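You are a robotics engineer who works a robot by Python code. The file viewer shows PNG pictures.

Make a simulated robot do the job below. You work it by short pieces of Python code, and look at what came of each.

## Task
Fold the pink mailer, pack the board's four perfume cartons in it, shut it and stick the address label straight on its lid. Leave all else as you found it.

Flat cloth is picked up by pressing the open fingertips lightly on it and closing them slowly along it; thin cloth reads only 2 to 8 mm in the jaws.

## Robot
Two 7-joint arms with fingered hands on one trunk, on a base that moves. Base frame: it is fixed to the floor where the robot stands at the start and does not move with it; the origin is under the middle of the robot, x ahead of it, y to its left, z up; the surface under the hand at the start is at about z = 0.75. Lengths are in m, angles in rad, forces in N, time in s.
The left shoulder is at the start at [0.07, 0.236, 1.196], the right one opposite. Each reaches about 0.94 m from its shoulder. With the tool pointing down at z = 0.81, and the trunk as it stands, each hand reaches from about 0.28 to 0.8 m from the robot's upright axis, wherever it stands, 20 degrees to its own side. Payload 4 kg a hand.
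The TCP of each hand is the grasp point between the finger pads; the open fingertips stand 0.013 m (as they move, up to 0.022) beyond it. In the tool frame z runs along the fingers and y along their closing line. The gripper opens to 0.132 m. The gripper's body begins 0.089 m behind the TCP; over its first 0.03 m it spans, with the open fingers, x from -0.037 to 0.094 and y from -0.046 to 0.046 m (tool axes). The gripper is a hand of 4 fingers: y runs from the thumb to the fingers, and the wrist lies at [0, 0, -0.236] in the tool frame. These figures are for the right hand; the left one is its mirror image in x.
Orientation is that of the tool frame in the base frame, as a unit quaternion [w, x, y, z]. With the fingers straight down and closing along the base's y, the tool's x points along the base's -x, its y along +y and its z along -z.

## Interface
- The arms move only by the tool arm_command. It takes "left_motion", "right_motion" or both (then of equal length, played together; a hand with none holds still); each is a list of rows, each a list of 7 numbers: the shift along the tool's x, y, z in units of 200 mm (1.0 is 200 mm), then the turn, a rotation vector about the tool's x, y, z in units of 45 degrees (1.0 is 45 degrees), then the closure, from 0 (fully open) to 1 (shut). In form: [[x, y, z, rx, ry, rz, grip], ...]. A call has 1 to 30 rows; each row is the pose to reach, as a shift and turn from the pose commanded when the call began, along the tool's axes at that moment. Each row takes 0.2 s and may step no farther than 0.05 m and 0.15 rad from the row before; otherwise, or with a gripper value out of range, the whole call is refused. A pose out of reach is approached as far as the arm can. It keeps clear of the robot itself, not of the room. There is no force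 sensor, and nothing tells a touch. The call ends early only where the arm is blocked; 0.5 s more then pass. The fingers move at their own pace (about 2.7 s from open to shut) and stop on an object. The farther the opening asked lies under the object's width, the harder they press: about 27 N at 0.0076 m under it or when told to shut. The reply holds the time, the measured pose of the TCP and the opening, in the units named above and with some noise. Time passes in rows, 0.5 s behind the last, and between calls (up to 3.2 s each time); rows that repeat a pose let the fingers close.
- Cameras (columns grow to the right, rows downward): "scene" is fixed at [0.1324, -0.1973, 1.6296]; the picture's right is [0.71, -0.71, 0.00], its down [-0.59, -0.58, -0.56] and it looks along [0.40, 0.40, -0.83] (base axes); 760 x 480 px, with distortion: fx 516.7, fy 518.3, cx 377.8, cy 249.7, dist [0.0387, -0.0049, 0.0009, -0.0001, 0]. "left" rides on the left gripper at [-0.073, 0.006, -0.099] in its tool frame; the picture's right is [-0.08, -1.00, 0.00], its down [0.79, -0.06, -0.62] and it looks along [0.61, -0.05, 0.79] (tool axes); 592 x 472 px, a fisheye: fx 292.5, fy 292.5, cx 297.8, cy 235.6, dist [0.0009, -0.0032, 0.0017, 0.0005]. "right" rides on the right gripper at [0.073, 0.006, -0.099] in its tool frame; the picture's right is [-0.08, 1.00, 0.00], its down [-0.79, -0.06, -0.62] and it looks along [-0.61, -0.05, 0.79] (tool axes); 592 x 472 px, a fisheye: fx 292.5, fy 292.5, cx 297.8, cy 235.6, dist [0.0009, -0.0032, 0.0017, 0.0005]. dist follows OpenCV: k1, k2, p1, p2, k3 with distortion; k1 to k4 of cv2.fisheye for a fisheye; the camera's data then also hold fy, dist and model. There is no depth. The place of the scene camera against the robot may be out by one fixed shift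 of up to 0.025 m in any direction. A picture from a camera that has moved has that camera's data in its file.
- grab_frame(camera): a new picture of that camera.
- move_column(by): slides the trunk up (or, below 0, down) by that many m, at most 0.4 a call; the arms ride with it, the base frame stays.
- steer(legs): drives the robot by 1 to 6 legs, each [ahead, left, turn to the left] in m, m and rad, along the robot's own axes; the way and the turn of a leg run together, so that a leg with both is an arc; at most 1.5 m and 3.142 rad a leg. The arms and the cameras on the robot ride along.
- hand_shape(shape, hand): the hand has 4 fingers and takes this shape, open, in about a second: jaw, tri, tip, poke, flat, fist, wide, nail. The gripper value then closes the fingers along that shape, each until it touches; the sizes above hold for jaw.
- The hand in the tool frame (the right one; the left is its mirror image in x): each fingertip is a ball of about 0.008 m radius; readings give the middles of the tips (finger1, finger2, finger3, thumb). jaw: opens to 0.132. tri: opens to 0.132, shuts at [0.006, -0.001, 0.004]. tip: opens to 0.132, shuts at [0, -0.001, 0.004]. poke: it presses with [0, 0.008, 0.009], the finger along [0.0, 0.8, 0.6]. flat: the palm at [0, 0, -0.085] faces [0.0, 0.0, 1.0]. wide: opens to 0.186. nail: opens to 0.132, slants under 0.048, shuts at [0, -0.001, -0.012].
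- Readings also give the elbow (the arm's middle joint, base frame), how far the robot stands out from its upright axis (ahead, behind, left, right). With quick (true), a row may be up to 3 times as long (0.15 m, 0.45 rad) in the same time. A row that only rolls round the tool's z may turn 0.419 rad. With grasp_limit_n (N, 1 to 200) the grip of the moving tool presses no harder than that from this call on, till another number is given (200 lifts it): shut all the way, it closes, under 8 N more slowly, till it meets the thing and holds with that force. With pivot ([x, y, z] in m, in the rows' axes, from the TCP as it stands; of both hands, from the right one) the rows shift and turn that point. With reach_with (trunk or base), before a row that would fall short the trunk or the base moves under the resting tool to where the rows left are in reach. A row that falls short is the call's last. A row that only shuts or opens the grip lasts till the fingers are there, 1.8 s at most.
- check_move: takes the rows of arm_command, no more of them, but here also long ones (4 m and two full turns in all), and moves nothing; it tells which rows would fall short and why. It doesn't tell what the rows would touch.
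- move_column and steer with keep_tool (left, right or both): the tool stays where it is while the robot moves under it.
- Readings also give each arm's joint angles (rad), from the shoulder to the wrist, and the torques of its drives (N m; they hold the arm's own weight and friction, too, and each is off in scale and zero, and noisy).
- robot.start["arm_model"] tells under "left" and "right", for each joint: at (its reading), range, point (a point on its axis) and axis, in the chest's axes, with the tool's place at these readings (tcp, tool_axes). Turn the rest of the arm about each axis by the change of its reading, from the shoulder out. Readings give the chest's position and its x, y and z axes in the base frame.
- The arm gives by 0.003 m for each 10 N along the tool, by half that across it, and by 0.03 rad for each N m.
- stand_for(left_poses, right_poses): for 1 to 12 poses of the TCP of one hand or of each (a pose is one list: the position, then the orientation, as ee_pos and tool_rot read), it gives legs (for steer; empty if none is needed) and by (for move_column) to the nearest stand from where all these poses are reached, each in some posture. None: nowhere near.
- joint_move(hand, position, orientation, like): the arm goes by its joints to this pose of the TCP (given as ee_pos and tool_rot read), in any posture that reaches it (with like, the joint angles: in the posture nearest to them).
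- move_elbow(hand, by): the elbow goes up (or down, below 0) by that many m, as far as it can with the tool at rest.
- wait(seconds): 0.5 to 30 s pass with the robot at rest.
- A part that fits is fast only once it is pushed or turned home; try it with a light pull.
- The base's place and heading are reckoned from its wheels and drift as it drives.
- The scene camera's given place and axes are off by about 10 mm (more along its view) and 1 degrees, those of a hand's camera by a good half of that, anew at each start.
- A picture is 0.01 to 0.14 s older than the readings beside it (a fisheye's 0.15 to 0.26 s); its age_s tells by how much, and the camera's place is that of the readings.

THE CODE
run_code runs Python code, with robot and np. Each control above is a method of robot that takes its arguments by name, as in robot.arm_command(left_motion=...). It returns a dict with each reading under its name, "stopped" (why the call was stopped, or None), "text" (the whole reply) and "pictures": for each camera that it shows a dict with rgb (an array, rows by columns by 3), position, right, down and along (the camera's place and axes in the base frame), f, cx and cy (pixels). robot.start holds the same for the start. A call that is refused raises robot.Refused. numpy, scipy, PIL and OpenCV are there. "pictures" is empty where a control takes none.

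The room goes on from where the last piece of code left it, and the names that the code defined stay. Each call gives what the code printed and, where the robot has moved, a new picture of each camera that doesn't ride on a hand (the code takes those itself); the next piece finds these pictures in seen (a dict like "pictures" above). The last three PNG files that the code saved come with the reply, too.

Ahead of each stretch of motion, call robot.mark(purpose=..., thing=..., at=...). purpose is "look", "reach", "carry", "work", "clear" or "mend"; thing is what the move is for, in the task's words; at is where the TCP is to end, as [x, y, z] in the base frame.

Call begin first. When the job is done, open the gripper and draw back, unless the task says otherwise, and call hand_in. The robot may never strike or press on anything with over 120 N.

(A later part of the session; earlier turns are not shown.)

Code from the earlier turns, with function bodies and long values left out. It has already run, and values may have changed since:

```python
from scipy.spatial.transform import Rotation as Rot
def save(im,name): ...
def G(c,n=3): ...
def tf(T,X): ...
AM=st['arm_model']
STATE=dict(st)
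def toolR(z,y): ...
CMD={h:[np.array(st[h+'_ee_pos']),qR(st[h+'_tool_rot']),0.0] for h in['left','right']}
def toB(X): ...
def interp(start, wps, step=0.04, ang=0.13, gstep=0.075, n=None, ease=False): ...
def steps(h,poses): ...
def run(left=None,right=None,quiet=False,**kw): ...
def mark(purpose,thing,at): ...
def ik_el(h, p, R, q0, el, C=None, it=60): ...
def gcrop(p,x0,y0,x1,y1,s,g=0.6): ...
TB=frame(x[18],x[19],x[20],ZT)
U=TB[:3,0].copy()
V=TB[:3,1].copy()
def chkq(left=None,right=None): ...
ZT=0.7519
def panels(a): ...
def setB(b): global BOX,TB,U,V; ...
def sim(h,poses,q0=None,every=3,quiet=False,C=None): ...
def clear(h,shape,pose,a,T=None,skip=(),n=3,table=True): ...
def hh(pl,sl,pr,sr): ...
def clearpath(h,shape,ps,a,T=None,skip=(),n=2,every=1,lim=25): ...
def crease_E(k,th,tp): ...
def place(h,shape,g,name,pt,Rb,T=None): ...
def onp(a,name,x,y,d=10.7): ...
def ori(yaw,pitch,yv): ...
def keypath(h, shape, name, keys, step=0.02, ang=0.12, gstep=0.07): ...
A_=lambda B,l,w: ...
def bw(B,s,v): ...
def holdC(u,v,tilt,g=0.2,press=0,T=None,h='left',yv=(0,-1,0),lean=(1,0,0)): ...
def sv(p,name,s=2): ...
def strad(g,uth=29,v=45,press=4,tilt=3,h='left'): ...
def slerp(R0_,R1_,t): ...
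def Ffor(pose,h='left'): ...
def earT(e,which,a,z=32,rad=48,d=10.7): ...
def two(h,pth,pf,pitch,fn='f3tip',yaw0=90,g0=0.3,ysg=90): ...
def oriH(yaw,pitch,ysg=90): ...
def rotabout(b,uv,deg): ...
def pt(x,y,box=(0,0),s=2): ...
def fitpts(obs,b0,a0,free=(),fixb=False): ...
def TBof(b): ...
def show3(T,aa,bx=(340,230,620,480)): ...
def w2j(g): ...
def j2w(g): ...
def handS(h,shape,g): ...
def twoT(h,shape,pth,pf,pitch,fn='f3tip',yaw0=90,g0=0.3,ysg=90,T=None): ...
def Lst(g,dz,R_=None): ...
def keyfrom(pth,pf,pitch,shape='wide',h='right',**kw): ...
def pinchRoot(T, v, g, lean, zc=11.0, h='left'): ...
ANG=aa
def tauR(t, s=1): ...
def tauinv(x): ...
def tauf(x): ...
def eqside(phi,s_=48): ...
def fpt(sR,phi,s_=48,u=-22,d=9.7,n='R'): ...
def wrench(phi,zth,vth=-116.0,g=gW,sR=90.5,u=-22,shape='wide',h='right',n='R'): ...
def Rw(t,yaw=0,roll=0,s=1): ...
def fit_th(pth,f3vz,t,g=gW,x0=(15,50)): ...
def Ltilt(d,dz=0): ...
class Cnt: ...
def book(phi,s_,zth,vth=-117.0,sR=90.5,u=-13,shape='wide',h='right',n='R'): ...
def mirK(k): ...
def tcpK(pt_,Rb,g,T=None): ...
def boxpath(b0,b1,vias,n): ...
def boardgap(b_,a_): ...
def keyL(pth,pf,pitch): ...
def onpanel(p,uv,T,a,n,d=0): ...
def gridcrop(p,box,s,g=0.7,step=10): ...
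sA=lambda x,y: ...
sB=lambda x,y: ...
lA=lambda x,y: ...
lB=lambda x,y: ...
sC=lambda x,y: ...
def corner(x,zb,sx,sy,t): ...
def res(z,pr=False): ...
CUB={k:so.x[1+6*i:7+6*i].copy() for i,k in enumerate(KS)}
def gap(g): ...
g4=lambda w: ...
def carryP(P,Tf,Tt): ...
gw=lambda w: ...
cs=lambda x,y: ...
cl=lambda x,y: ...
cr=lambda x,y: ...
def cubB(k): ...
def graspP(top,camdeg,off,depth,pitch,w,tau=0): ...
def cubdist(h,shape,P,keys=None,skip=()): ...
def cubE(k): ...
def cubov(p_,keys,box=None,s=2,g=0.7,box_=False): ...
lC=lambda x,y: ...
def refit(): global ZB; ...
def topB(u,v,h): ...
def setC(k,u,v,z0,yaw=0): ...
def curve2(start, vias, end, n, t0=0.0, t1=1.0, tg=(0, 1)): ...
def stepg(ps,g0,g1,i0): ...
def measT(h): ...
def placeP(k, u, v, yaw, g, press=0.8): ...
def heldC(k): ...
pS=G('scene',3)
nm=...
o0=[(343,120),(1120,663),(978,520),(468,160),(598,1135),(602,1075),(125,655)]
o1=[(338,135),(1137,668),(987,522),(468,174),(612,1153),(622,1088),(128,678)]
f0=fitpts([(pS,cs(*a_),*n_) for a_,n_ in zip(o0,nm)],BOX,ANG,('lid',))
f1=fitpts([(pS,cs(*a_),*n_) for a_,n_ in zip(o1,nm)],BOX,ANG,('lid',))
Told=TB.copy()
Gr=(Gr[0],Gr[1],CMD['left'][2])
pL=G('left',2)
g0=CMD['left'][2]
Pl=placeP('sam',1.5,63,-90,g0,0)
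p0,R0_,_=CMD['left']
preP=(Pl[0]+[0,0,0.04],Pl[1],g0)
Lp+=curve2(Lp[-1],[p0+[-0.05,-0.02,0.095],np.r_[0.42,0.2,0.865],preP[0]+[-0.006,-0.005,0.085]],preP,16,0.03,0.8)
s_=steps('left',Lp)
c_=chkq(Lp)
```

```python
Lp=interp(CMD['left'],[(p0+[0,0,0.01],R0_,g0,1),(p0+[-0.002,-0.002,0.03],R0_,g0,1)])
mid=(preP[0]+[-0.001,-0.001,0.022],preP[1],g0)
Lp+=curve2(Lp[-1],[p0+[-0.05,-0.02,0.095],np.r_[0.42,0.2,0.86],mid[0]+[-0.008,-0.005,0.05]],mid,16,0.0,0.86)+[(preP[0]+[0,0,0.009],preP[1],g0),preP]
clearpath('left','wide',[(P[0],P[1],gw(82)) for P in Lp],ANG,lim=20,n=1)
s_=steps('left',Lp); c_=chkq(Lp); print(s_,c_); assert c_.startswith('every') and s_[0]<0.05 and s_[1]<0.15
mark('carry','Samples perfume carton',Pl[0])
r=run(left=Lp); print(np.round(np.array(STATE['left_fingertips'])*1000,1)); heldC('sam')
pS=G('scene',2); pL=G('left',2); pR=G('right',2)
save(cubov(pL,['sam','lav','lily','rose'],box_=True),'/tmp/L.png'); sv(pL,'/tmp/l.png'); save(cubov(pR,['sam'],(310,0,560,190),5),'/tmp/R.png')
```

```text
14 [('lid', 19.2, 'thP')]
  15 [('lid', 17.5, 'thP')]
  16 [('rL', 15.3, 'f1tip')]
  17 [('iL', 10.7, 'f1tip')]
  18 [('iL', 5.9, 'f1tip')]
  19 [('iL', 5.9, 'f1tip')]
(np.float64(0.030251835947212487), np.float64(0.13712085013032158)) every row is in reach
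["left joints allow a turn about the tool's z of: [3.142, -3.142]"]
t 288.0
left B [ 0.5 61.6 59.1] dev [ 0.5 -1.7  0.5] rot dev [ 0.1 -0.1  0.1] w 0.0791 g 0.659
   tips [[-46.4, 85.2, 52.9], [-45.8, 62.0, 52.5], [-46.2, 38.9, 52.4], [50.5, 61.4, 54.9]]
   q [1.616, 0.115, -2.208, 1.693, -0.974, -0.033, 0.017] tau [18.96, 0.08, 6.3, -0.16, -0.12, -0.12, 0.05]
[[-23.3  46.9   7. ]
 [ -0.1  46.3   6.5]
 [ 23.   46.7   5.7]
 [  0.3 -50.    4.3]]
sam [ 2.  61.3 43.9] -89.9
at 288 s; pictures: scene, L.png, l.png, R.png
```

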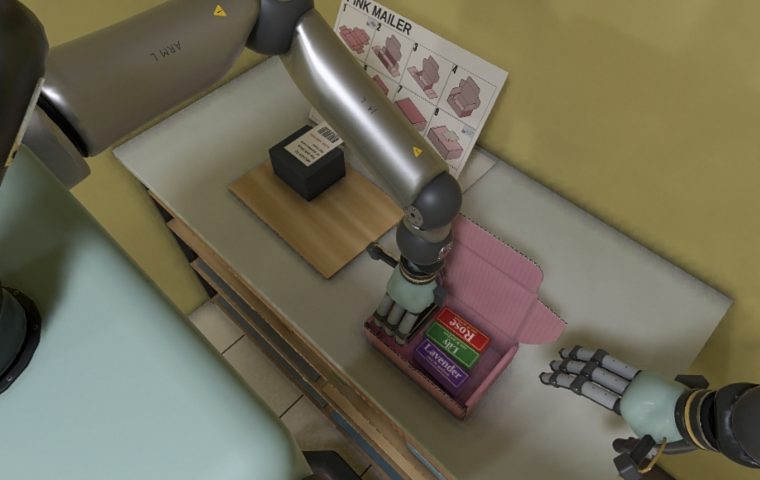

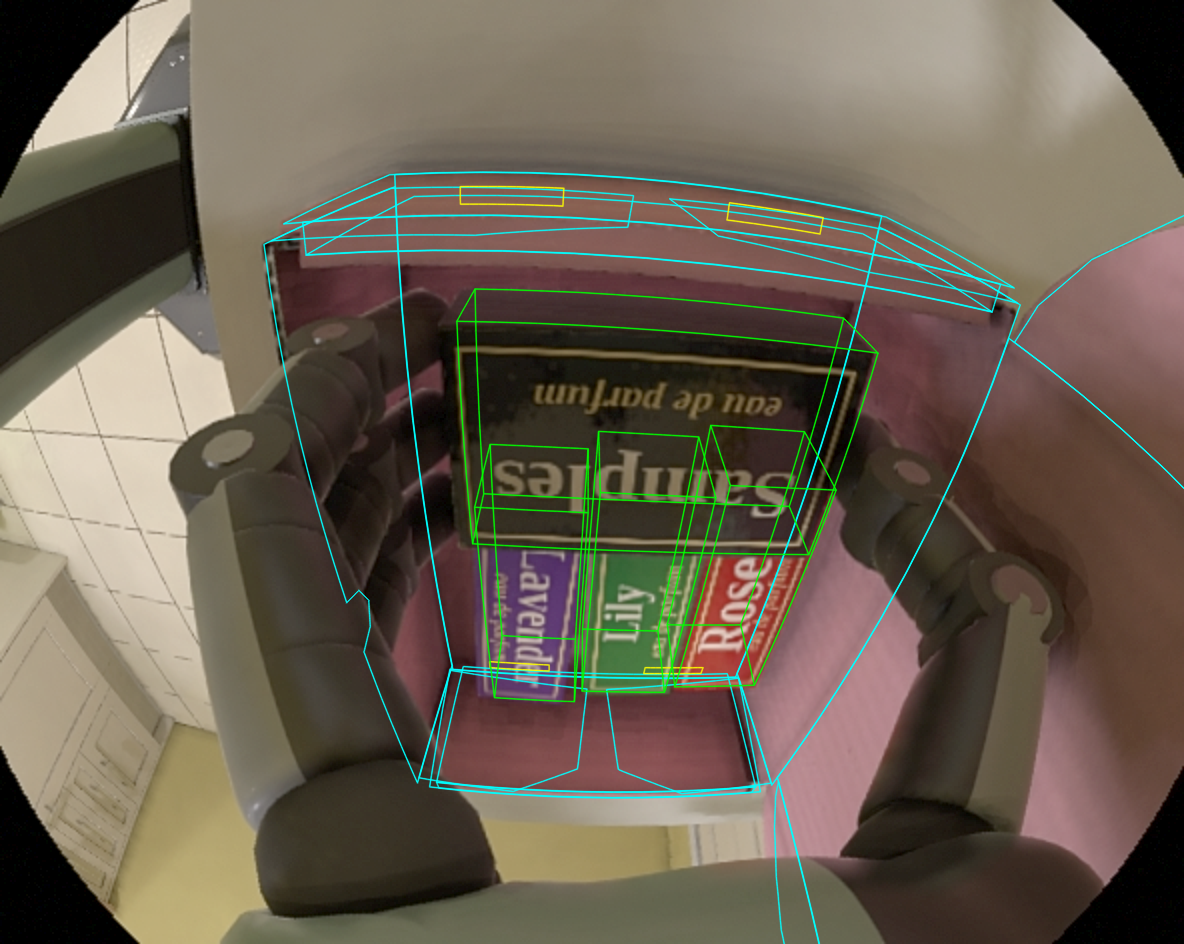

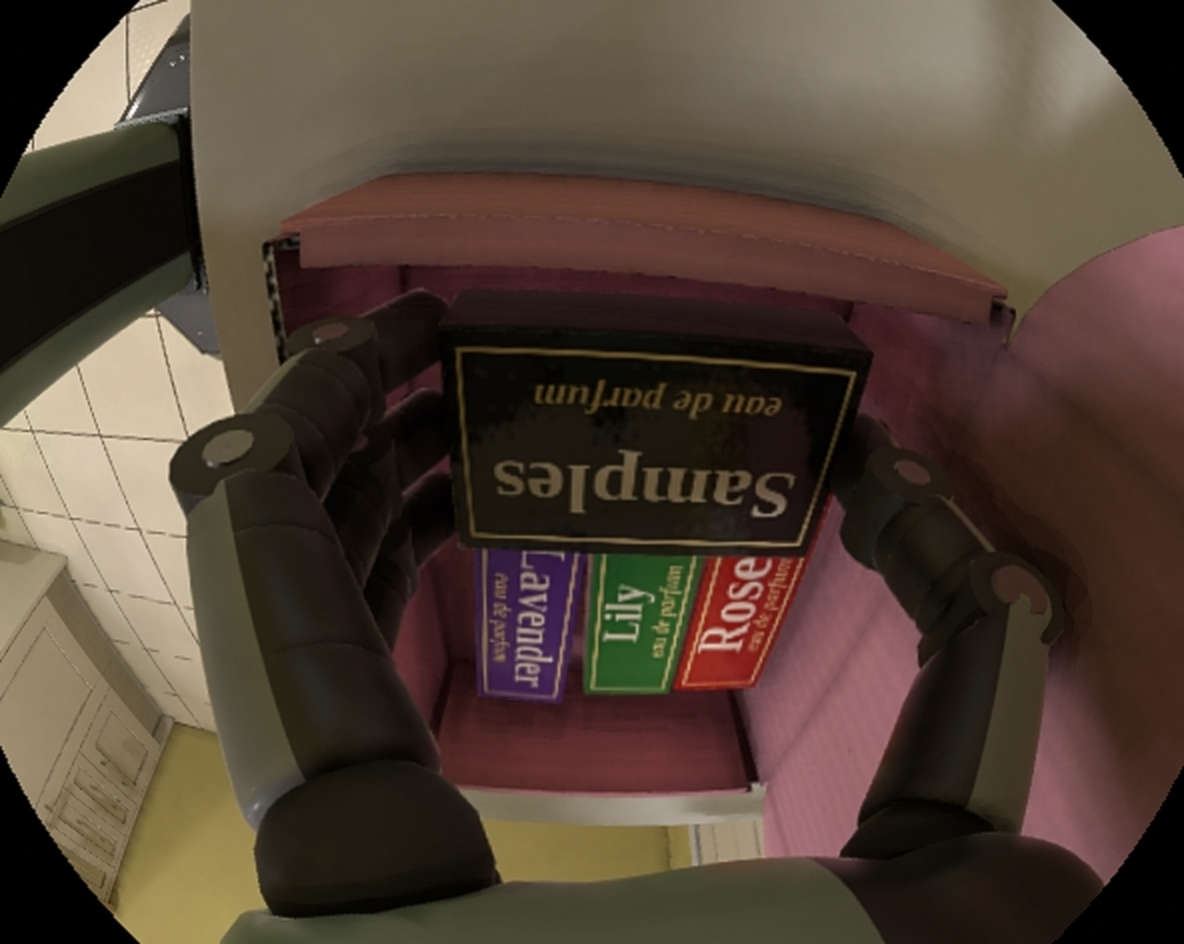

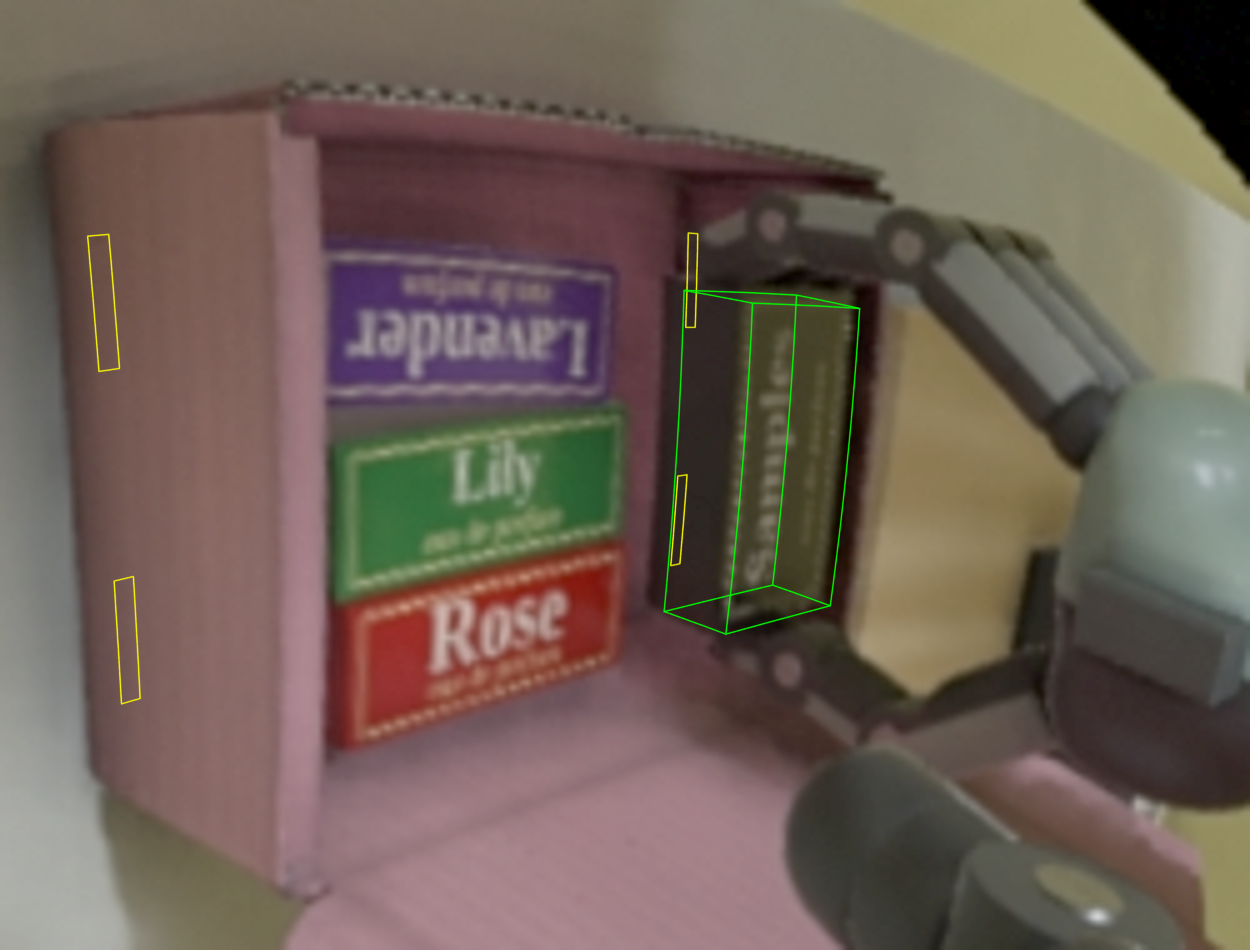

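```python
Pl=(Pl[0]+0.0012*V+[0,0,0.0002],Pl[1],g0)
Lp=interp(CMD['left'],[(Pl[0]+[0,0,0.026],Pl[1],g0,1),(Pl[0]+[0,0,0.014],Pl[1],g0,1),(Pl[0]+[0,0,0.004],Pl[1],g0,1),(*Pl,1)])
r=run(left=Lp); heldC('sam')
pL=G('left',2); pR=G('right',2); save(cubov(pL,['sam']),'/tmp/L.png'); save(cubov(pR,['sam'],(310,0,560,190),5),'/tmp/R.png')
dz=toB(np.array(STATE['left_ee_pos']))[2]-toB(Pl[0])[2]
if dz<2.5:
    mark('clear','Samples perfume carton',Pl[0]+[0,0,0.06])
    r=run(left=[(Pl[0],Pl[1],gw(91))]); CUB['sam'][6]=ZT*1000+3.4
    pL=G('left',2); save(cubov(pL,['sam']),'/tmp/L.png')
```

```text
["left joints allow a turn about the tool's z of: [3.142, -3.316]"]
t 289.7
left B [ 0.1 62.7 19.7] dev [ 0.1 -1.8  0.9] rot dev [ 0.1 -0.1  0.1] w 0.0791 g 0.659
   tips [[-46.8, 86.3, 13.5], [-46.2, 63.1, 13.1], [-46.6, 40.0, 13.0], [50.1, 62.6, 15.5]]
   q [1.518, 0.115, -2.206, 1.607, -0.965, -0.08, -0.049] tau [18.58, -0.02, 4.61, -0.89, -0.37, -0.07, -0.05]
sam [ 1.6 62.4  4.5] -89.9
["left joints allow a turn about the tool's z of: [3.142, -3.316]"]
t 291.1
left B [ 1.  63.4 18.3] dev [ 1.  -1.1 -0.5] rot dev [ 0.  -0.2  0.1] w 0.0888 g 0.52
   tips [[-51.7, 86.7, 13.0], [-51.3, 62.7, 12.1], [-50.8, 40.5, 11.0], [56.6, 63.2, 14.3]]
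   q [1.518, 0.115, -2.208, 1.607, -0.965, -0.082, -0.049] tau [18.76, -0.97, 5.98, -0.36, -0.06, -0.13, -0.01]
at 291 s; pictures: scene, R.png, L.png
```

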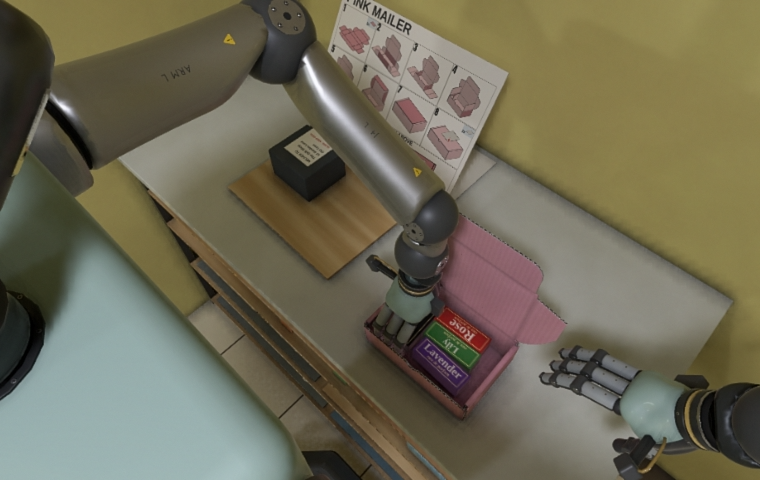

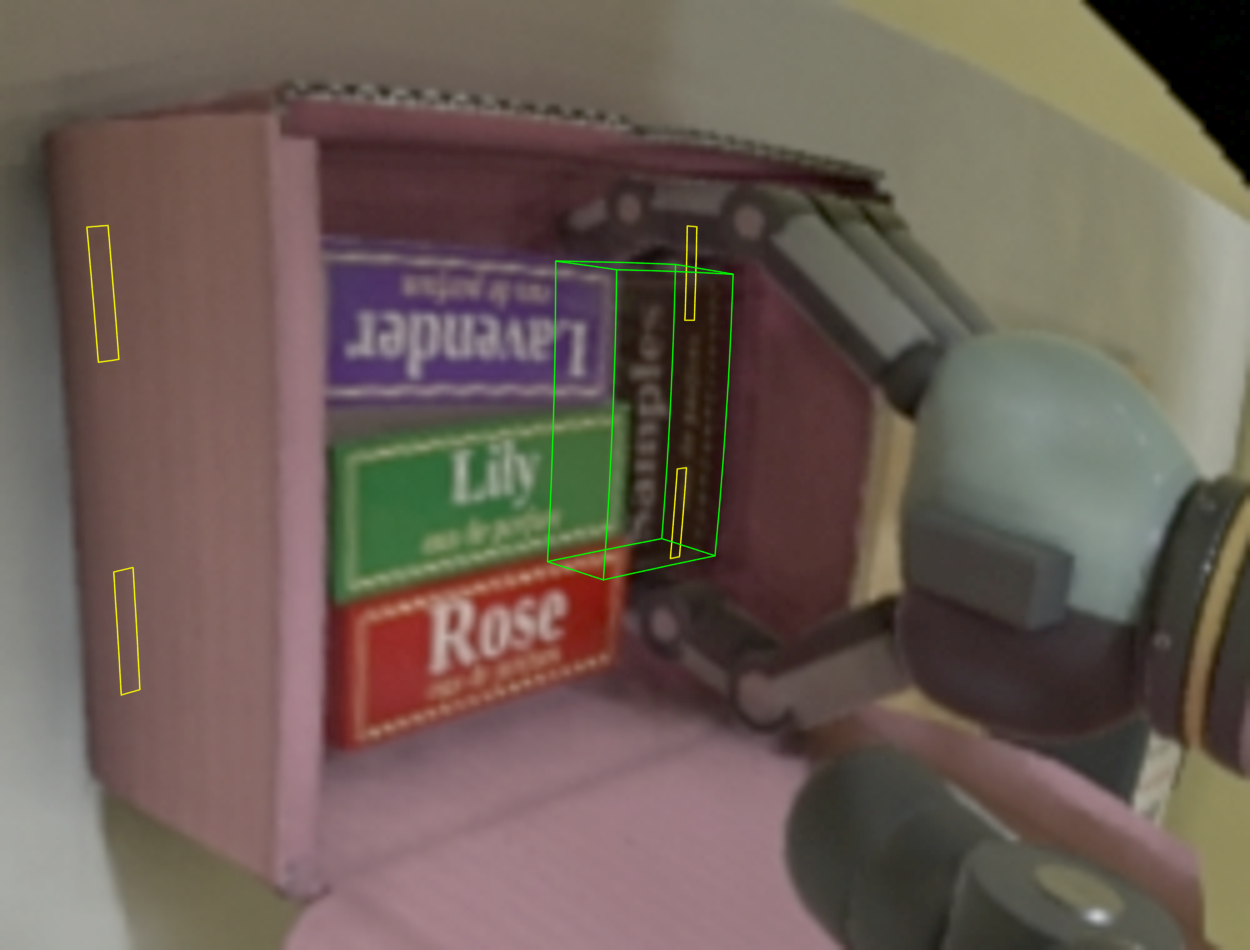

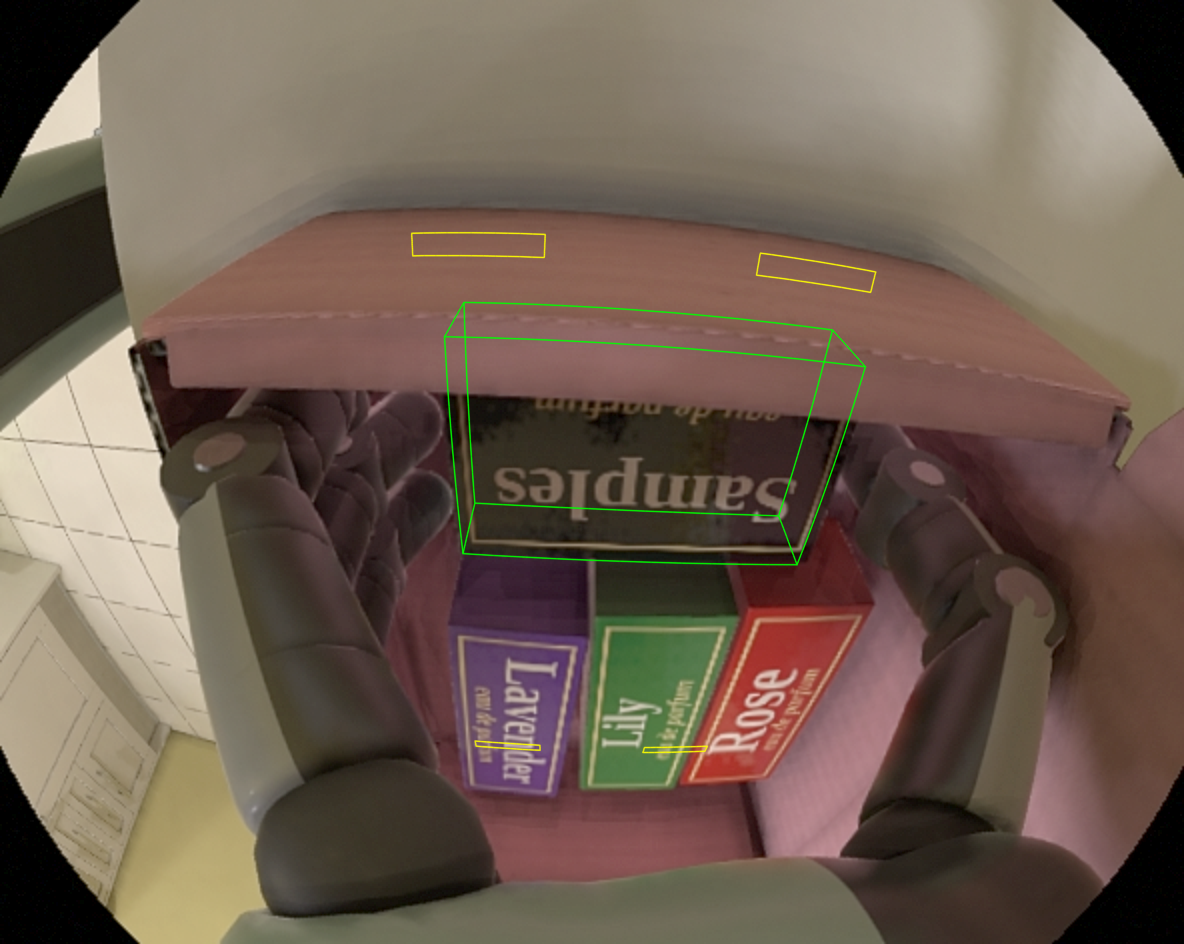

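```python
def wingP(h,a,w,back=0,d0=36,s0=85,e=46,lean=0,T=None,dn=0):
    T=TB if T is None else T; Tp=panels(a)['wL' if h=='left' else 'wR'][0]; sg=-1 if h=='left' else 1
    dh,sh,nh=Tp[:3,0],sg*Tp[:3,1],Tp[:3,2]; e_=np.radians(e); l_=np.radians(lean)
    out=np.cos(e_)*dh+np.sin(e_)*sh; z=-(out*np.cos(l_)-nh*np.sin(l_)); y=-(nh*np.cos(l_)+out*np.sin(l_))
    Rb=toolR(z,y); mid=tf(Tp,[d0,sg*s0,dn])-z*back; R_=T[:3,:3]@Rb
    return (tf(T,mid/1000)-R_@[0,-0.001,0.0045],R_,1.0 if w is None else gw(w))
def AA(w,phi,B=None,flap=0,wR=None):
    B=(84.5+np.clip((93.5-phi)/25,0,1)*3.5) if B is None else B
    return {**ANG,'wL':w,'wR':w if wR is None else wR,'B':B,'lid':180-phi-B,'flap':flap}
seq=[(0,93.8,0),(30,92,0),(60,88,4),(85,80,9),(96,70,12),(96,60,12),(94,50,12)]
q={'left':np.array(STATE['left_joint angles']),'right':np.array(STATE['right_joint angles'])}
PL=[];PR=[]
for w,phi,ln in seq:
    a_=AA(w,phi); l_=wingP('left',a_,3,lean=ln); r_=wingP('right',a_,3,lean=ln); PL.append(l_); PR.append(r_)
    print(w,phi,np.round(toB(l_[0])),'wrist',np.round(l_[0]-0.236*l_[1][:,2],3),np.round(r_[0]-0.236*r_[1][:,2],3),clear('left','wide',l_,a_,skip=('wL',),n=3),hh([l_],'wide',[r_],'wide')[0])
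up=(CMD['left'][0]+[0,0,0.1],CMD['left'][1],CMD['left'][2])
print(chkq([up]+PL,[tuple(CMD['right'])]+PR))
for h,P in(('left',PL),('right',PR)):
    ps=interp(CMD[h],P); sim(h,ps,every=4)
print({k:STATE[k] for k in STATE if 'stand' in k or 'chest' in k})
```

```text
0 93.8 [ 82. 136. 151.] wrist [0.536 0.277 1.073] [ 0.557 -0.323  1.073] [('lid', (12.1, 'f1tip')), ('flap', (34.0, 'f1tip')), ('sL', (70.9, 'f3tip'))] 216.2
30 92 [ 59. 131. 152.] wrist [0.427 0.246 1.077] [ 0.446 -0.3    1.077] [('lid', (12.5, 'f1tip')), ('flap', (34.4, 'f1tip')), ('rL', (68.4, 'f3tip'))] 220.6
60 88 [ 38. 118. 150.] wrist [0.345 0.184 1.067] [ 0.359 -0.243  1.067] [('lid', (12.5, 'f1tip')), ('flap', (34.4, 'f1tip')), ('rL', (59.6, 'f3tip'))] 177.1
85 80 [ 20. 102. 144.] wrist [0.283 0.121 1.033] [ 0.293 -0.185  1.033] [('lid', (12.2, 'f1tip')), ('flap', (33.9, 'f1tip')), ('rL', (47.0, 'f3tip'))] 117.3
96 70 [  5.  95. 133.] wrist [0.242 0.093 0.985] [ 0.251 -0.16   0.985] [('lid', (11.9, 'f1tip')), ('flap', (33.7, 'f1tip')), ('rL', (34.8, 'f3tip'))] 94.5
96 60 [ -7.  95. 120.] wrist [0.217 0.093 0.934] [ 0.226 -0.161  0.934] [('lid', (11.9, 'f1tip')), ('rL', (21.7, 'f3tip')), ('iL', (22.5, 'f3tip'))] 94.5
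94 50 [-15.  96. 106.] wrist [0.202 0.099 0.88 ] [ 0.211 -0.169  0.88 ] [('rL', (7.7, 'f3tip')), ('iL', (8.6, 'f3tip')), ('sL', (9.2, 'f3D'))] 99.6
left hand would fall short: row 2.. (row 2: joint 3, 7 at its end (1 is at the shoulder); short by 0.019 m and 0.524 rad; another posture of the arm reaches the last pose)
0 [ 1.44  0.19 -2.08  1.63 -1.06 -0.21 -0.22] 0.0 elbow [0.41 0.27 1.23]
4 [ 1.36  0.38 -1.93  1.82 -1.09 -0.52 -0.77] 0.0 elbow [0.39 0.33 1.21]
8 [ 1.24  0.62 -1.79  1.96 -0.9  -0.67 -1.52] 0.0 elbow [0.35 0.41 1.19]
12 [ 1.17  0.84 -1.73  2.02 -0.63 -0.53 -2.32] 0.0 elbow [0.3  0.47 1.19]
16 [ 1.35  0.92 -1.93  1.96 -0.42 -0.18 -2.87] 0.0 elbow [0.3  0.49 1.23]
20 [ 1.83  0.69 -2.57  1.82  0.05  0.24 -3.  ] 0.0508 elbow [0.35 0.44 1.34]
24 [ 1.92  0.62 -2.57  1.78  0.15  0.42 -3.  ] 0.1527 elbow [0.35 0.42 1.37]
28 [ 1.88  0.78 -2.57  2.06  0.04 -0.14 -3.  ] 0.0648 elbow [0.33 0.46 1.35]
32 [ 1.52  0.88 -2.26  2.26 -0.06 -0.79 -3.  ] 0.0 elbow [0.31 0.48 1.26]
36 [ 1.72  0.27 -2.57  2.28  0.05 -1.39 -2.18] 0.0713 elbow [0.41 0.31 1.32]
40 [ 1.16  0.28 -2.29  2.04 -0.95 -2.01 -1.45] 0.0057 elbow [0.37 0.3  1.14]
42 [ 1.16  0.11 -2.53  1.91 -0.72 -2.01 -1.47] 0.0673 elbow [0.38 0.25 1.13]
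0 [ 1.41  1.17 -1.66  1.85 -1.04  0.3   0.82] 0.0 elbow [ 0.23 -0.55  1.26]
4 [ 1.37  1.05 -1.63  1.71 -1.05  0.39  1.28] 0.0 elbow [ 0.27 -0.52  1.25]
8 [ 1.31  0.95 -1.59  1.59 -1.02  0.46  1.74] 0.0 elbow [ 0.29 -0.5   1.23]
12 [ 1.21  0.88 -1.48  1.49 -1.    0.47  2.19] 0.0 elbow [ 0.3  -0.49  1.21]
16 [ 0.86  1.06 -1.15  1.88 -0.82  0.04  2.58] 0.0 elbow [ 0.23 -0.53  1.17]
20 [ 0.35  1.02 -0.72  2.17 -0.7  -0.51  2.82] 0.0 elbow [ 0.16 -0.52  1.11]
24 [-0.26  0.56 -0.36  2.3  -0.22 -0.9   2.22] 0.0 elbow [ 0.02 -0.41  0.99]
28 [-0.46  0.4  -0.6   2.18  0.52 -0.37  1.72] 0.0 elbow [-0.05 -0.36  0.99]
31 [-0.46  0.45 -0.69  1.96  0.6   0.1   1.79] 0.0 elbow [-0.05 -0.37  0.99]
{'stands out': [0.53, 0.288, 0.321, 0.626], 'chest position': [0.0046, -0.0021, 1.2927], 'chest axes': [[1.0, 0.0001, -0.0034], [-0.0001, 1.0, 0.0015], [0.0034, -0.0015, 1.0]]}
at 291 s; pictures: scene
```

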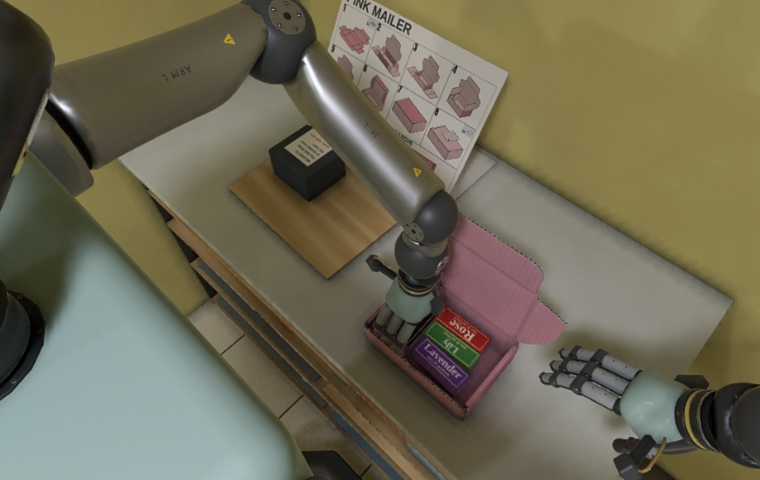

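```python
for e in (46,):
  for i,(w,phi,ln) in enumerate(seq):
    a_=AA(w,phi); l_=wingP('left',a_,3,lean=ln,e=e); o=[]
    for el in (15,30,45,60,75,90,105):
        q_,er,_=ik_el('left',l_[0],l_[1],np.array([0.8,0.9,-1.1,1.9,-0.7,-0.2,-2.4]),el,None,60); rg=np.array(AM['left']['range']); m=np.minimum(q_-rg[:,0],rg[:,1]-q_)
        o.append((el,round(float(m.min()),2),int(m.argmin())+1) if er<0.002 else (el,'x'))
    print(w,phi,o)
a0=AA(0,93.8); preL=wingP('left',a0,35,back=55); preR=wingP('right',a0,35,back=55)
viaL=tcpK((0,200,170),toolR([0,-0.3,-1],[0,1,0]),0.6)
print(np.round(viaL[1],2))
ps=interp(CMD['left'],[up,viaL,preL]+PL,step=0.12,ang=0.4); psR=interp(CMD['right'],[preR]+PR,step=0.12,ang=0.4); psR=[tuple(CMD['right'])]*(len(ps)-len(psR))+psR
print(len(ps),chkq(ps,psR))
```

```text
0 93.8 [(15, 'x'), (30, 'x'), (45, 'x'), (60, 'x'), (75, 'x'), (90, 'x'), (105, 'x')]
30 92 [(15, 'x'), (30, 'x'), (45, 'x'), (60, 'x'), (75, 'x'), (90, 'x'), (105, 'x')]
60 88 [(15, 'x'), (30, 'x'), (45, 'x'), (60, 0.06, 3), (75, 'x'), (90, 'x'), (105, 'x')]
85 80 [(15, 'x'), (30, 0.02, 5), (45, 0.11, 3), (60, 'x'), (75, 'x'), (90, 'x'), (105, 'x')]
96 70 [(15, 'x'), (30, 'x'), (45, 'x'), (60, 0.06, 3), (75, 0.22, 6), (90, 0.08, 5), (105, 'x')]
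96 60 [(15, 'x'), (30, 'x'), (45, 'x'), (60, 0.0, 3), (75, 0.0, 6), (90, 'x'), (105, 'x')]
94 50 [(15, 'x'), (30, 'x'), (45, 'x'), (60, 'x'), (75, 'x'), (90, 'x'), (105, 'x')]
[[-1.   -0.03  0.01]
 [-0.03  0.96 -0.29]
 [ 0.   -0.29 -0.96]]
20 left hand would fall short: row 8.. (row 8: joint 3, 7 at its end (1 is at the shoulder); short by 0.007 m and 0.157 rad; another posture of the arm reaches the last pose)
at 291 s; pictures: scene
```

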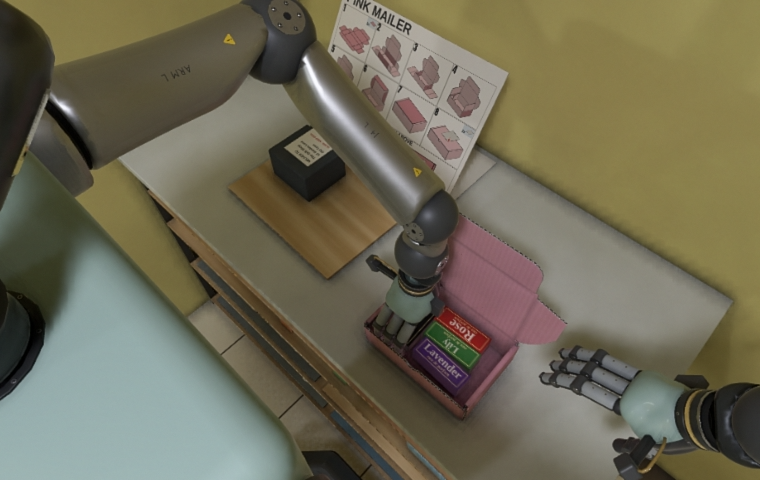

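```python
viaL=tcpK((0,190,170),toolR([0,-0.4,-1],[0,-1,0]),0.6)
ps=interp(CMD['left'],[up,viaL,preL]+PL,step=0.12,ang=0.4); psR=interp(CMD['right'],[preR]+PR,step=0.12,ang=0.4); psR=[tuple(CMD['right'])]*(len(ps)-len(psR))+psR
print(len(ps),chkq(ps,psR))
sim('left',interp(CMD['left'],[up,viaL,preL]+PL),every=4)
for i,(w,phi,ln) in enumerate(seq):
    a_=AA(w,phi); l_=wingP('left',a_,3,lean=ln); o=[]
    for el in (30,45,60,75,90,105,120,135):
        q_,er,_=ik_el('left',l_[0],l_[1],np.array([0.5,0.9,-1.0,1.9,-0.5,-0.2,2.4]),el,None,60); rg=np.array(AM['left']['range']); m=np.minimum(q_-rg[:,0],rg[:,1]-q_)
        o.append((el,round(float(m.min()),2),int(m.argmin())+1) if er<0.002 else (el,'x'))
    print(w,phi,o)
```

```text
22 left hand would fall short: row 11.. (row 11: joint 3, 7 at its end (1 is at the shoulder); short by 0.001 m and 0.576 rad; another posture of the arm reaches the last pose)
0 [ 1.5   0.19 -2.06  1.66 -1.1  -0.11 -0.08] 0.0 elbow [0.42 0.27 1.26]
4 [ 1.63  0.33 -1.98  1.82 -1.16  0.01  0.17] 0.0 elbow [0.41 0.32 1.3 ]
8 [ 1.6   0.57 -1.91  1.9  -1.12  0.04  0.49] 0.0 elbow [0.38 0.4  1.29]
12 [ 1.54  0.82 -1.81  1.99 -1.09  0.05  0.81] 0.0 elbow [0.33 0.47 1.28]
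16 [ 1.47  0.99 -1.7   2.01 -1.06  0.08  1.16] 0.0 elbow [0.29 0.5  1.27]
20 [ 1.43  0.96 -1.66  1.85 -1.05  0.26  1.53] 0.0 elbow [0.29 0.5  1.26]
24 [ 1.36  0.95 -1.59  1.72 -1.01  0.39  1.92] 0.0 elbow [0.29 0.5  1.25]
28 [ 1.22  0.96 -1.42  1.64 -0.98  0.42  2.34] 0.0 elbow [0.28 0.5  1.22]
32 [ 1.02  0.91 -1.28  1.7  -0.92  0.21  2.42] 0.0 elbow [0.28 0.49 1.18]
36 [ 0.62  0.97 -0.91  2.03 -0.85 -0.28  2.73] 0.0 elbow [0.21 0.5  1.13]
40 [ 0.01  0.57 -0.36  2.24 -0.85 -0.93  2.66] 0.0 elbow [0.1  0.41 1.  ]
44 [-0.27  0.31 -0.68  2.26  0.61 -0.9   1.52] 0.0 elbow [0.   0.32 0.96]
48 [-0.37  0.33 -0.86  2.05  0.81 -0.2   1.63] 0.0 elbow [-0.03  0.32  0.97]
50 [-0.37  0.35 -0.89  1.89  0.82  0.08  1.72] 0.0 elbow [-0.03  0.33  0.97]
0 93.8 [(30, 'x'), (45, 0.0, 3), (60, 0.36, 3), (75, 0.55, 7), (90, 0.45, 5), (105, 0.2, 5), (120, 0.0, 5), (135, 'x')]
30 92 [(30, 'x'), (45, 'x'), (60, 'x'), (75, 0.07, 7), (90, 0.19, 7), (105, 0.29, 7), (120, 0.36, 5), (135, 0.13, 5)]
60 88 [(30, 'x'), (45, 'x'), (60, 'x'), (75, 'x'), (90, 'x'), (105, 0.01, 7), (120, 0.15, 7), (135, 0.27, 4)]
85 80 [(30, 'x'), (45, 'x'), (60, 'x'), (75, 0.02, 3), (90, 0.11, 5), (105, 0.22, 5), (120, 0.27, 4), (135, 0.27, 4)]
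96 70 [(30, 'x'), (45, 'x'), (60, 'x'), (75, 'x'), (90, 'x'), (105, 'x'), (120, 'x'), (135, 0.0, 5)]
96 60 [(30, 'x'), (45, 'x'), (60, 'x'), (75, 'x'), (90, 'x'), (105, 'x'), (120, 'x'), (135, 'x')]
94 50 [(30, 'x'), (45, 'x'), (60, 'x'), (75, 'x'), (90, 'x'), (105, 'x'), (120, 'x'), (135, 'x')]
at 291 s; pictures: scene
```

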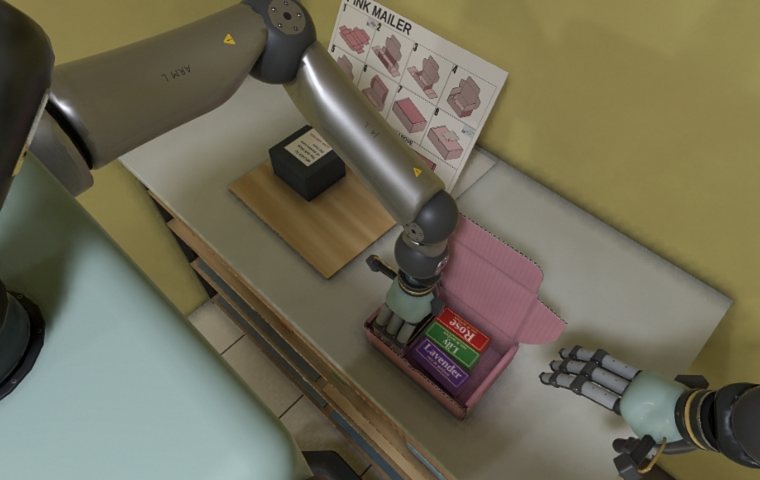

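```python
psR=interp(CMD['right'],[preR]+PR,step=0.06,ang=0.2); print(len(psR),chkq(None,psR))
ps=interp(CMD['left'],[up,viaL,preL]+PL,step=0.12,ang=0.3); print(len(ps),[int(np.argmin([np.linalg.norm(p_[0]-k_[0]) for p_ in ps]))+1 for k_ in [up,viaL,preL]+PL],chkq(ps))
for via in ((0,300,170),(-50,300,200),(60,330,200)):
    viaL=tcpK(via,toolR([0,-0.4,-1],[0,-1,0]),0.6)
    ps=interp(CMD['left'],[up,viaL,preL]+PL,step=0.14,ang=0.3); print(len(ps),[int(np.argmin([np.linalg.norm(p_[0]-k_[0]) for p_ in ps]))+1 for k_ in [up,viaL,preL]+PL],chkq(ps))
print(STATE['left_elbow'] if 'left_elbow' in STATE else [k for k in STATE])
```

```text
23 every row is in reach
25 [1, 7, 13, 16, 18, 20, 22, 23, 24, 25] left hand would fall short: row 13.. (row 13: joint 3, 7 at its end (1 is at the shoulder); short by 0.001 m and 0.559 rad; another posture of the arm reaches the last pose)
25 [1, 7, 13, 16, 18, 20, 22, 23, 24, 25] left hand would fall short: row 13.. (row 13: joint 3, 7 at its end (1 is at the shoulder); short by 0.001 m and 0.559 rad; another posture of the arm reaches the last pose)
25 [1, 7, 13, 16, 18, 20, 22, 23, 24, 25] left hand would fall short: row 13.. (row 13: joint 3, 7 at its end (1 is at the shoulder); short by 0.002 m and 0.559 rad; another posture of the arm reaches the last pose)
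25 [1, 7, 13, 16, 18, 20, 22, 23, 24, 25] left hand would fall short: row 13.. (row 13: joint 3, 7 at its end (1 is at the shoulder); short by 0.001 m and 0.559 rad; another posture of the arm reaches the last pose)
[0.4156, 0.2518, 1.2582]
at 291 s; pictures: scene
```

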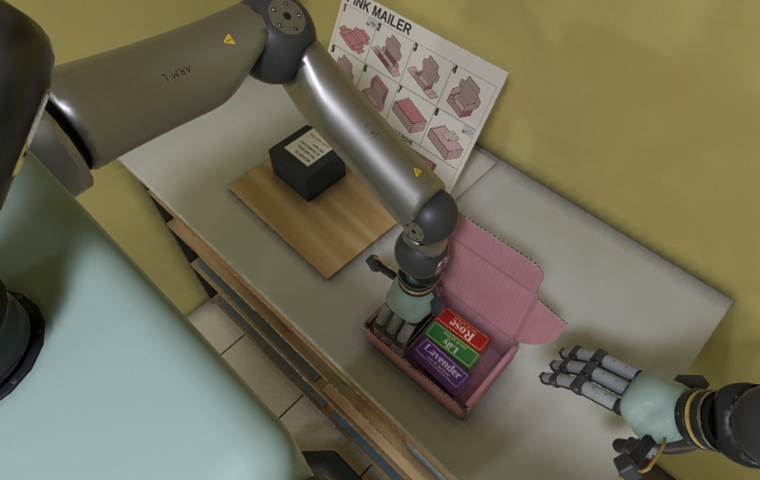

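```python
def rowsfor(h,poses):
    p0,R0_,_=CMD[h]; out=[]; prev=np.zeros(3)
    for p,R,g in poses:
        rv=Rot.from_matrix(R0_.T@R).as_rotvec(); n=np.linalg.norm(rv)
        if n>1e-6:
            alt=rv/n*(n-2*np.pi)
            if np.linalg.norm(alt-prev)<np.linalg.norm(rv-prev): rv=alt
        prev=rv; out.append([*map(float,R0_.T@(p-p0)/0.2),*map(float,rv/(np.pi/4)),float(np.clip(g,0,1))])
    return out
viaL=tcpK((0,190,170),toolR([0,-0.4,-1],[0,-1,0]),0.6)
ps=interp(CMD['left'],[up,viaL,preL]+PL,step=0.12,ang=0.27); print(len(ps),chkq(ps))
psR=interp(CMD['right'],[preR]+PR,step=0.12,ang=0.27); psR=[tuple(CMD['right'])]*(len(ps)-len(psR))+psR; print(chkq(ps,psR))
```

```text
26 every row is in reach
every row is in reach
at 291 s; pictures: scene
```

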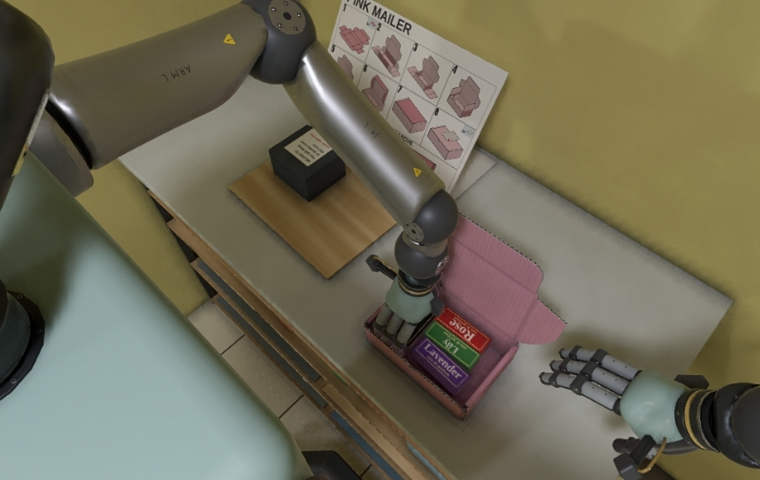

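```python
def spline(start,keys,n,step=0.042,ang=0.135):
    # smooth path through key poses (p,R,g); turn by piecewise slerp, position by pchip over a common measure
    from scipy.interpolate import PchipInterpolator
    K=[start]+list(keys); d=[max(np.linalg.norm(b_[0]-a_[0])/step,np.linalg.norm(Rot.from_matrix(b_[1]@a_[1].T).as_rotvec())/ang,0.5) for a_,b_ in zip(K[:-1],K[1:])]
    t=np.r_[0,np.cumsum(d)]; f=PchipInterpolator(t,np.array([k[0] for k in K])); n=max(n or 0,int(np.ceil(t[-1]))); out=[]
    for x in np.arange(1,n+1)/n*t[-1]:
        i=min(np.searchsorted(t,x-1e-9)-1,len(d)-1); i=max(i,0); s_=(x-t[i])/d[i]; rv=Rot.from_matrix(K[i+1][1]@K[i][1].T).as_rotvec()
        out.append((f(x),Rot.from_rotvec(rv*s_).as_matrix()@K[i][1],K[i][2]+(K[i+1][2]-K[i][2])*s_))
    return out
a0={**ANG,'lid':1.5}
preL=wingP('left',a0,36,back=45); preR=wingP('right',a0,36,back=45)
p0,R0_,g0=CMD['left']
k1=(p0+[0,0,0.025],R0_,g0); k2=(p0+[0,0,0.066]-0.002*U,R0_,g0)
k3=tcpK((-15,140,150),toolR([0,-0.25,-1],[-0.3,-1,0]),gw(60)); k4=tcpK((45,205,190),toolR([0,-0.75,-1],[0.9,-0.45,0.3]),gw(36))
Lp=interp(CMD['left'],[(*k1,1),(*k2,1)])+spline(k2,[k3,k4,preL],0,ang=0.142)
Rp=spline(CMD['right'],[tcpK((55,-225,195),toolR([0,0.8,-1],[0.75,0.65,0.5]),gw(50)),preR],15)
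Rp=[tuple(CMD['right'])]*(len(Lp)-len(Rp))+Rp
print(len(Lp),steps('left',Lp),steps('right',Rp)); clearpath('left','wide',Lp,a0,lim=30,n=1); print('R'); clearpath('right','wide',Rp,a0,lim=40,n=1); print(chkq(Lp,Rp))
```

```text
26 (np.float64(0.04104875150354762), np.float64(0.13617160722303262)) (np.float64(0.011612995583351387), np.float64(0.10187261158208374))
  0 [('iL', 3.5, 'f1M')]
  1 [('rL', 11.9, 'f1tip')]
  2 [('rL', 17.8, 'f1tip')]
  3 [('rL', 20.6, 'thtip')]
  4 [('rL', 26.4, 'thtip')]
  23 [('wL', 24.7, 'f1tip')]
  24 [('wL', 21.3, 'f1tip')]
  25 [('wL', 20.9, 'f2tip')]
R
  21 [('wR', 36.4, 'f1tip')]
  22 [('wR', 31.3, 'f1tip')]
  23 [('wR', 27.4, 'f1tip')]
  24 [('wR', 23.8, 'f2tip')]
  25 [('wR', 20.9, 'f2tip')]
every row is in reach
at 291 s; pictures: scene
```

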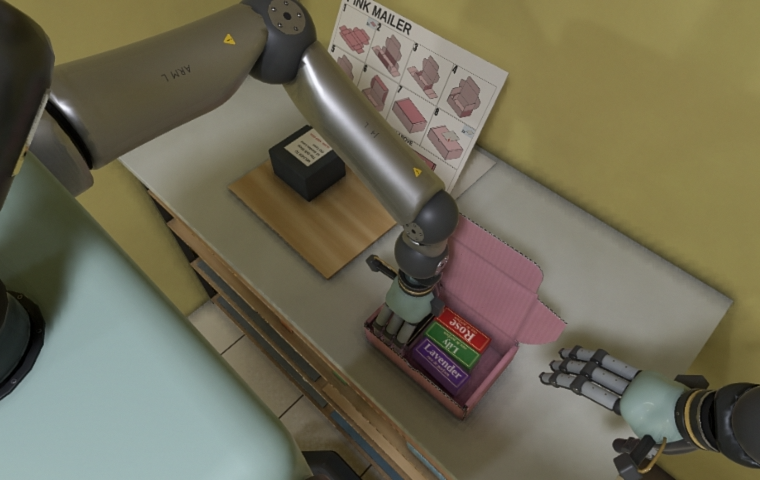

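```python
Lp=stepg(Lp,g0,gw(36),4); Rp=stepg(Rp,CMD['right'][2],gw(36),11)
mark('reach','lid wings of the pink mailer',wingP('left',a0,36)[0])
r=run(left=Lp,right=Rp)
pS=G('scene',3); pL=G('left',3); pR=G('right',3)
show3(TB,a0,(340,170,620,430))
```

```text
["left joints allow a turn about the tool's z of: [5.76, -0.698]", "right joints allow a turn about the tool's z of: [1.047, -5.585]"]
t 297.5
left B [ 84.6 168.  183.9] dev [-1.   0.6  0.3] rot dev [ 0.1 -0.   0. ] w 0.0355 g 0.814
   tips [[109.9, 147.9, 194.4], [109.7, 164.1, 179.9], [108.6, 180.7, 162.8], [57.9, 166.8, 183.2]]
   q [1.372, 0.942, -1.665, 1.655, -0.834, 0.466, 2.402] tau [17.26, 0.67, 8.56, 0.6, 0.95, 0.4, -0.06]
right B [  92.4 -167.8  183.3] dev [-0.5 -1.1  0.2] rot dev [ 0.1 -0.   0.1] w 0.0355 g 0.814
   tips [[115.4, -145.6, 194.5], [116.0, -160.5, 177.4], [116.9, -178.4, 161.0], [66.1, -169.1, 182.5]]
   q [1.312, 0.841, -1.508, 1.33, -1.189, 0.618, 1.967] tau [20.36, 3.63, 8.95, 0.63, 0.38, 0.8, -0.07]
at 298 s; pictures: scene, S.png, L.png, R.png
```

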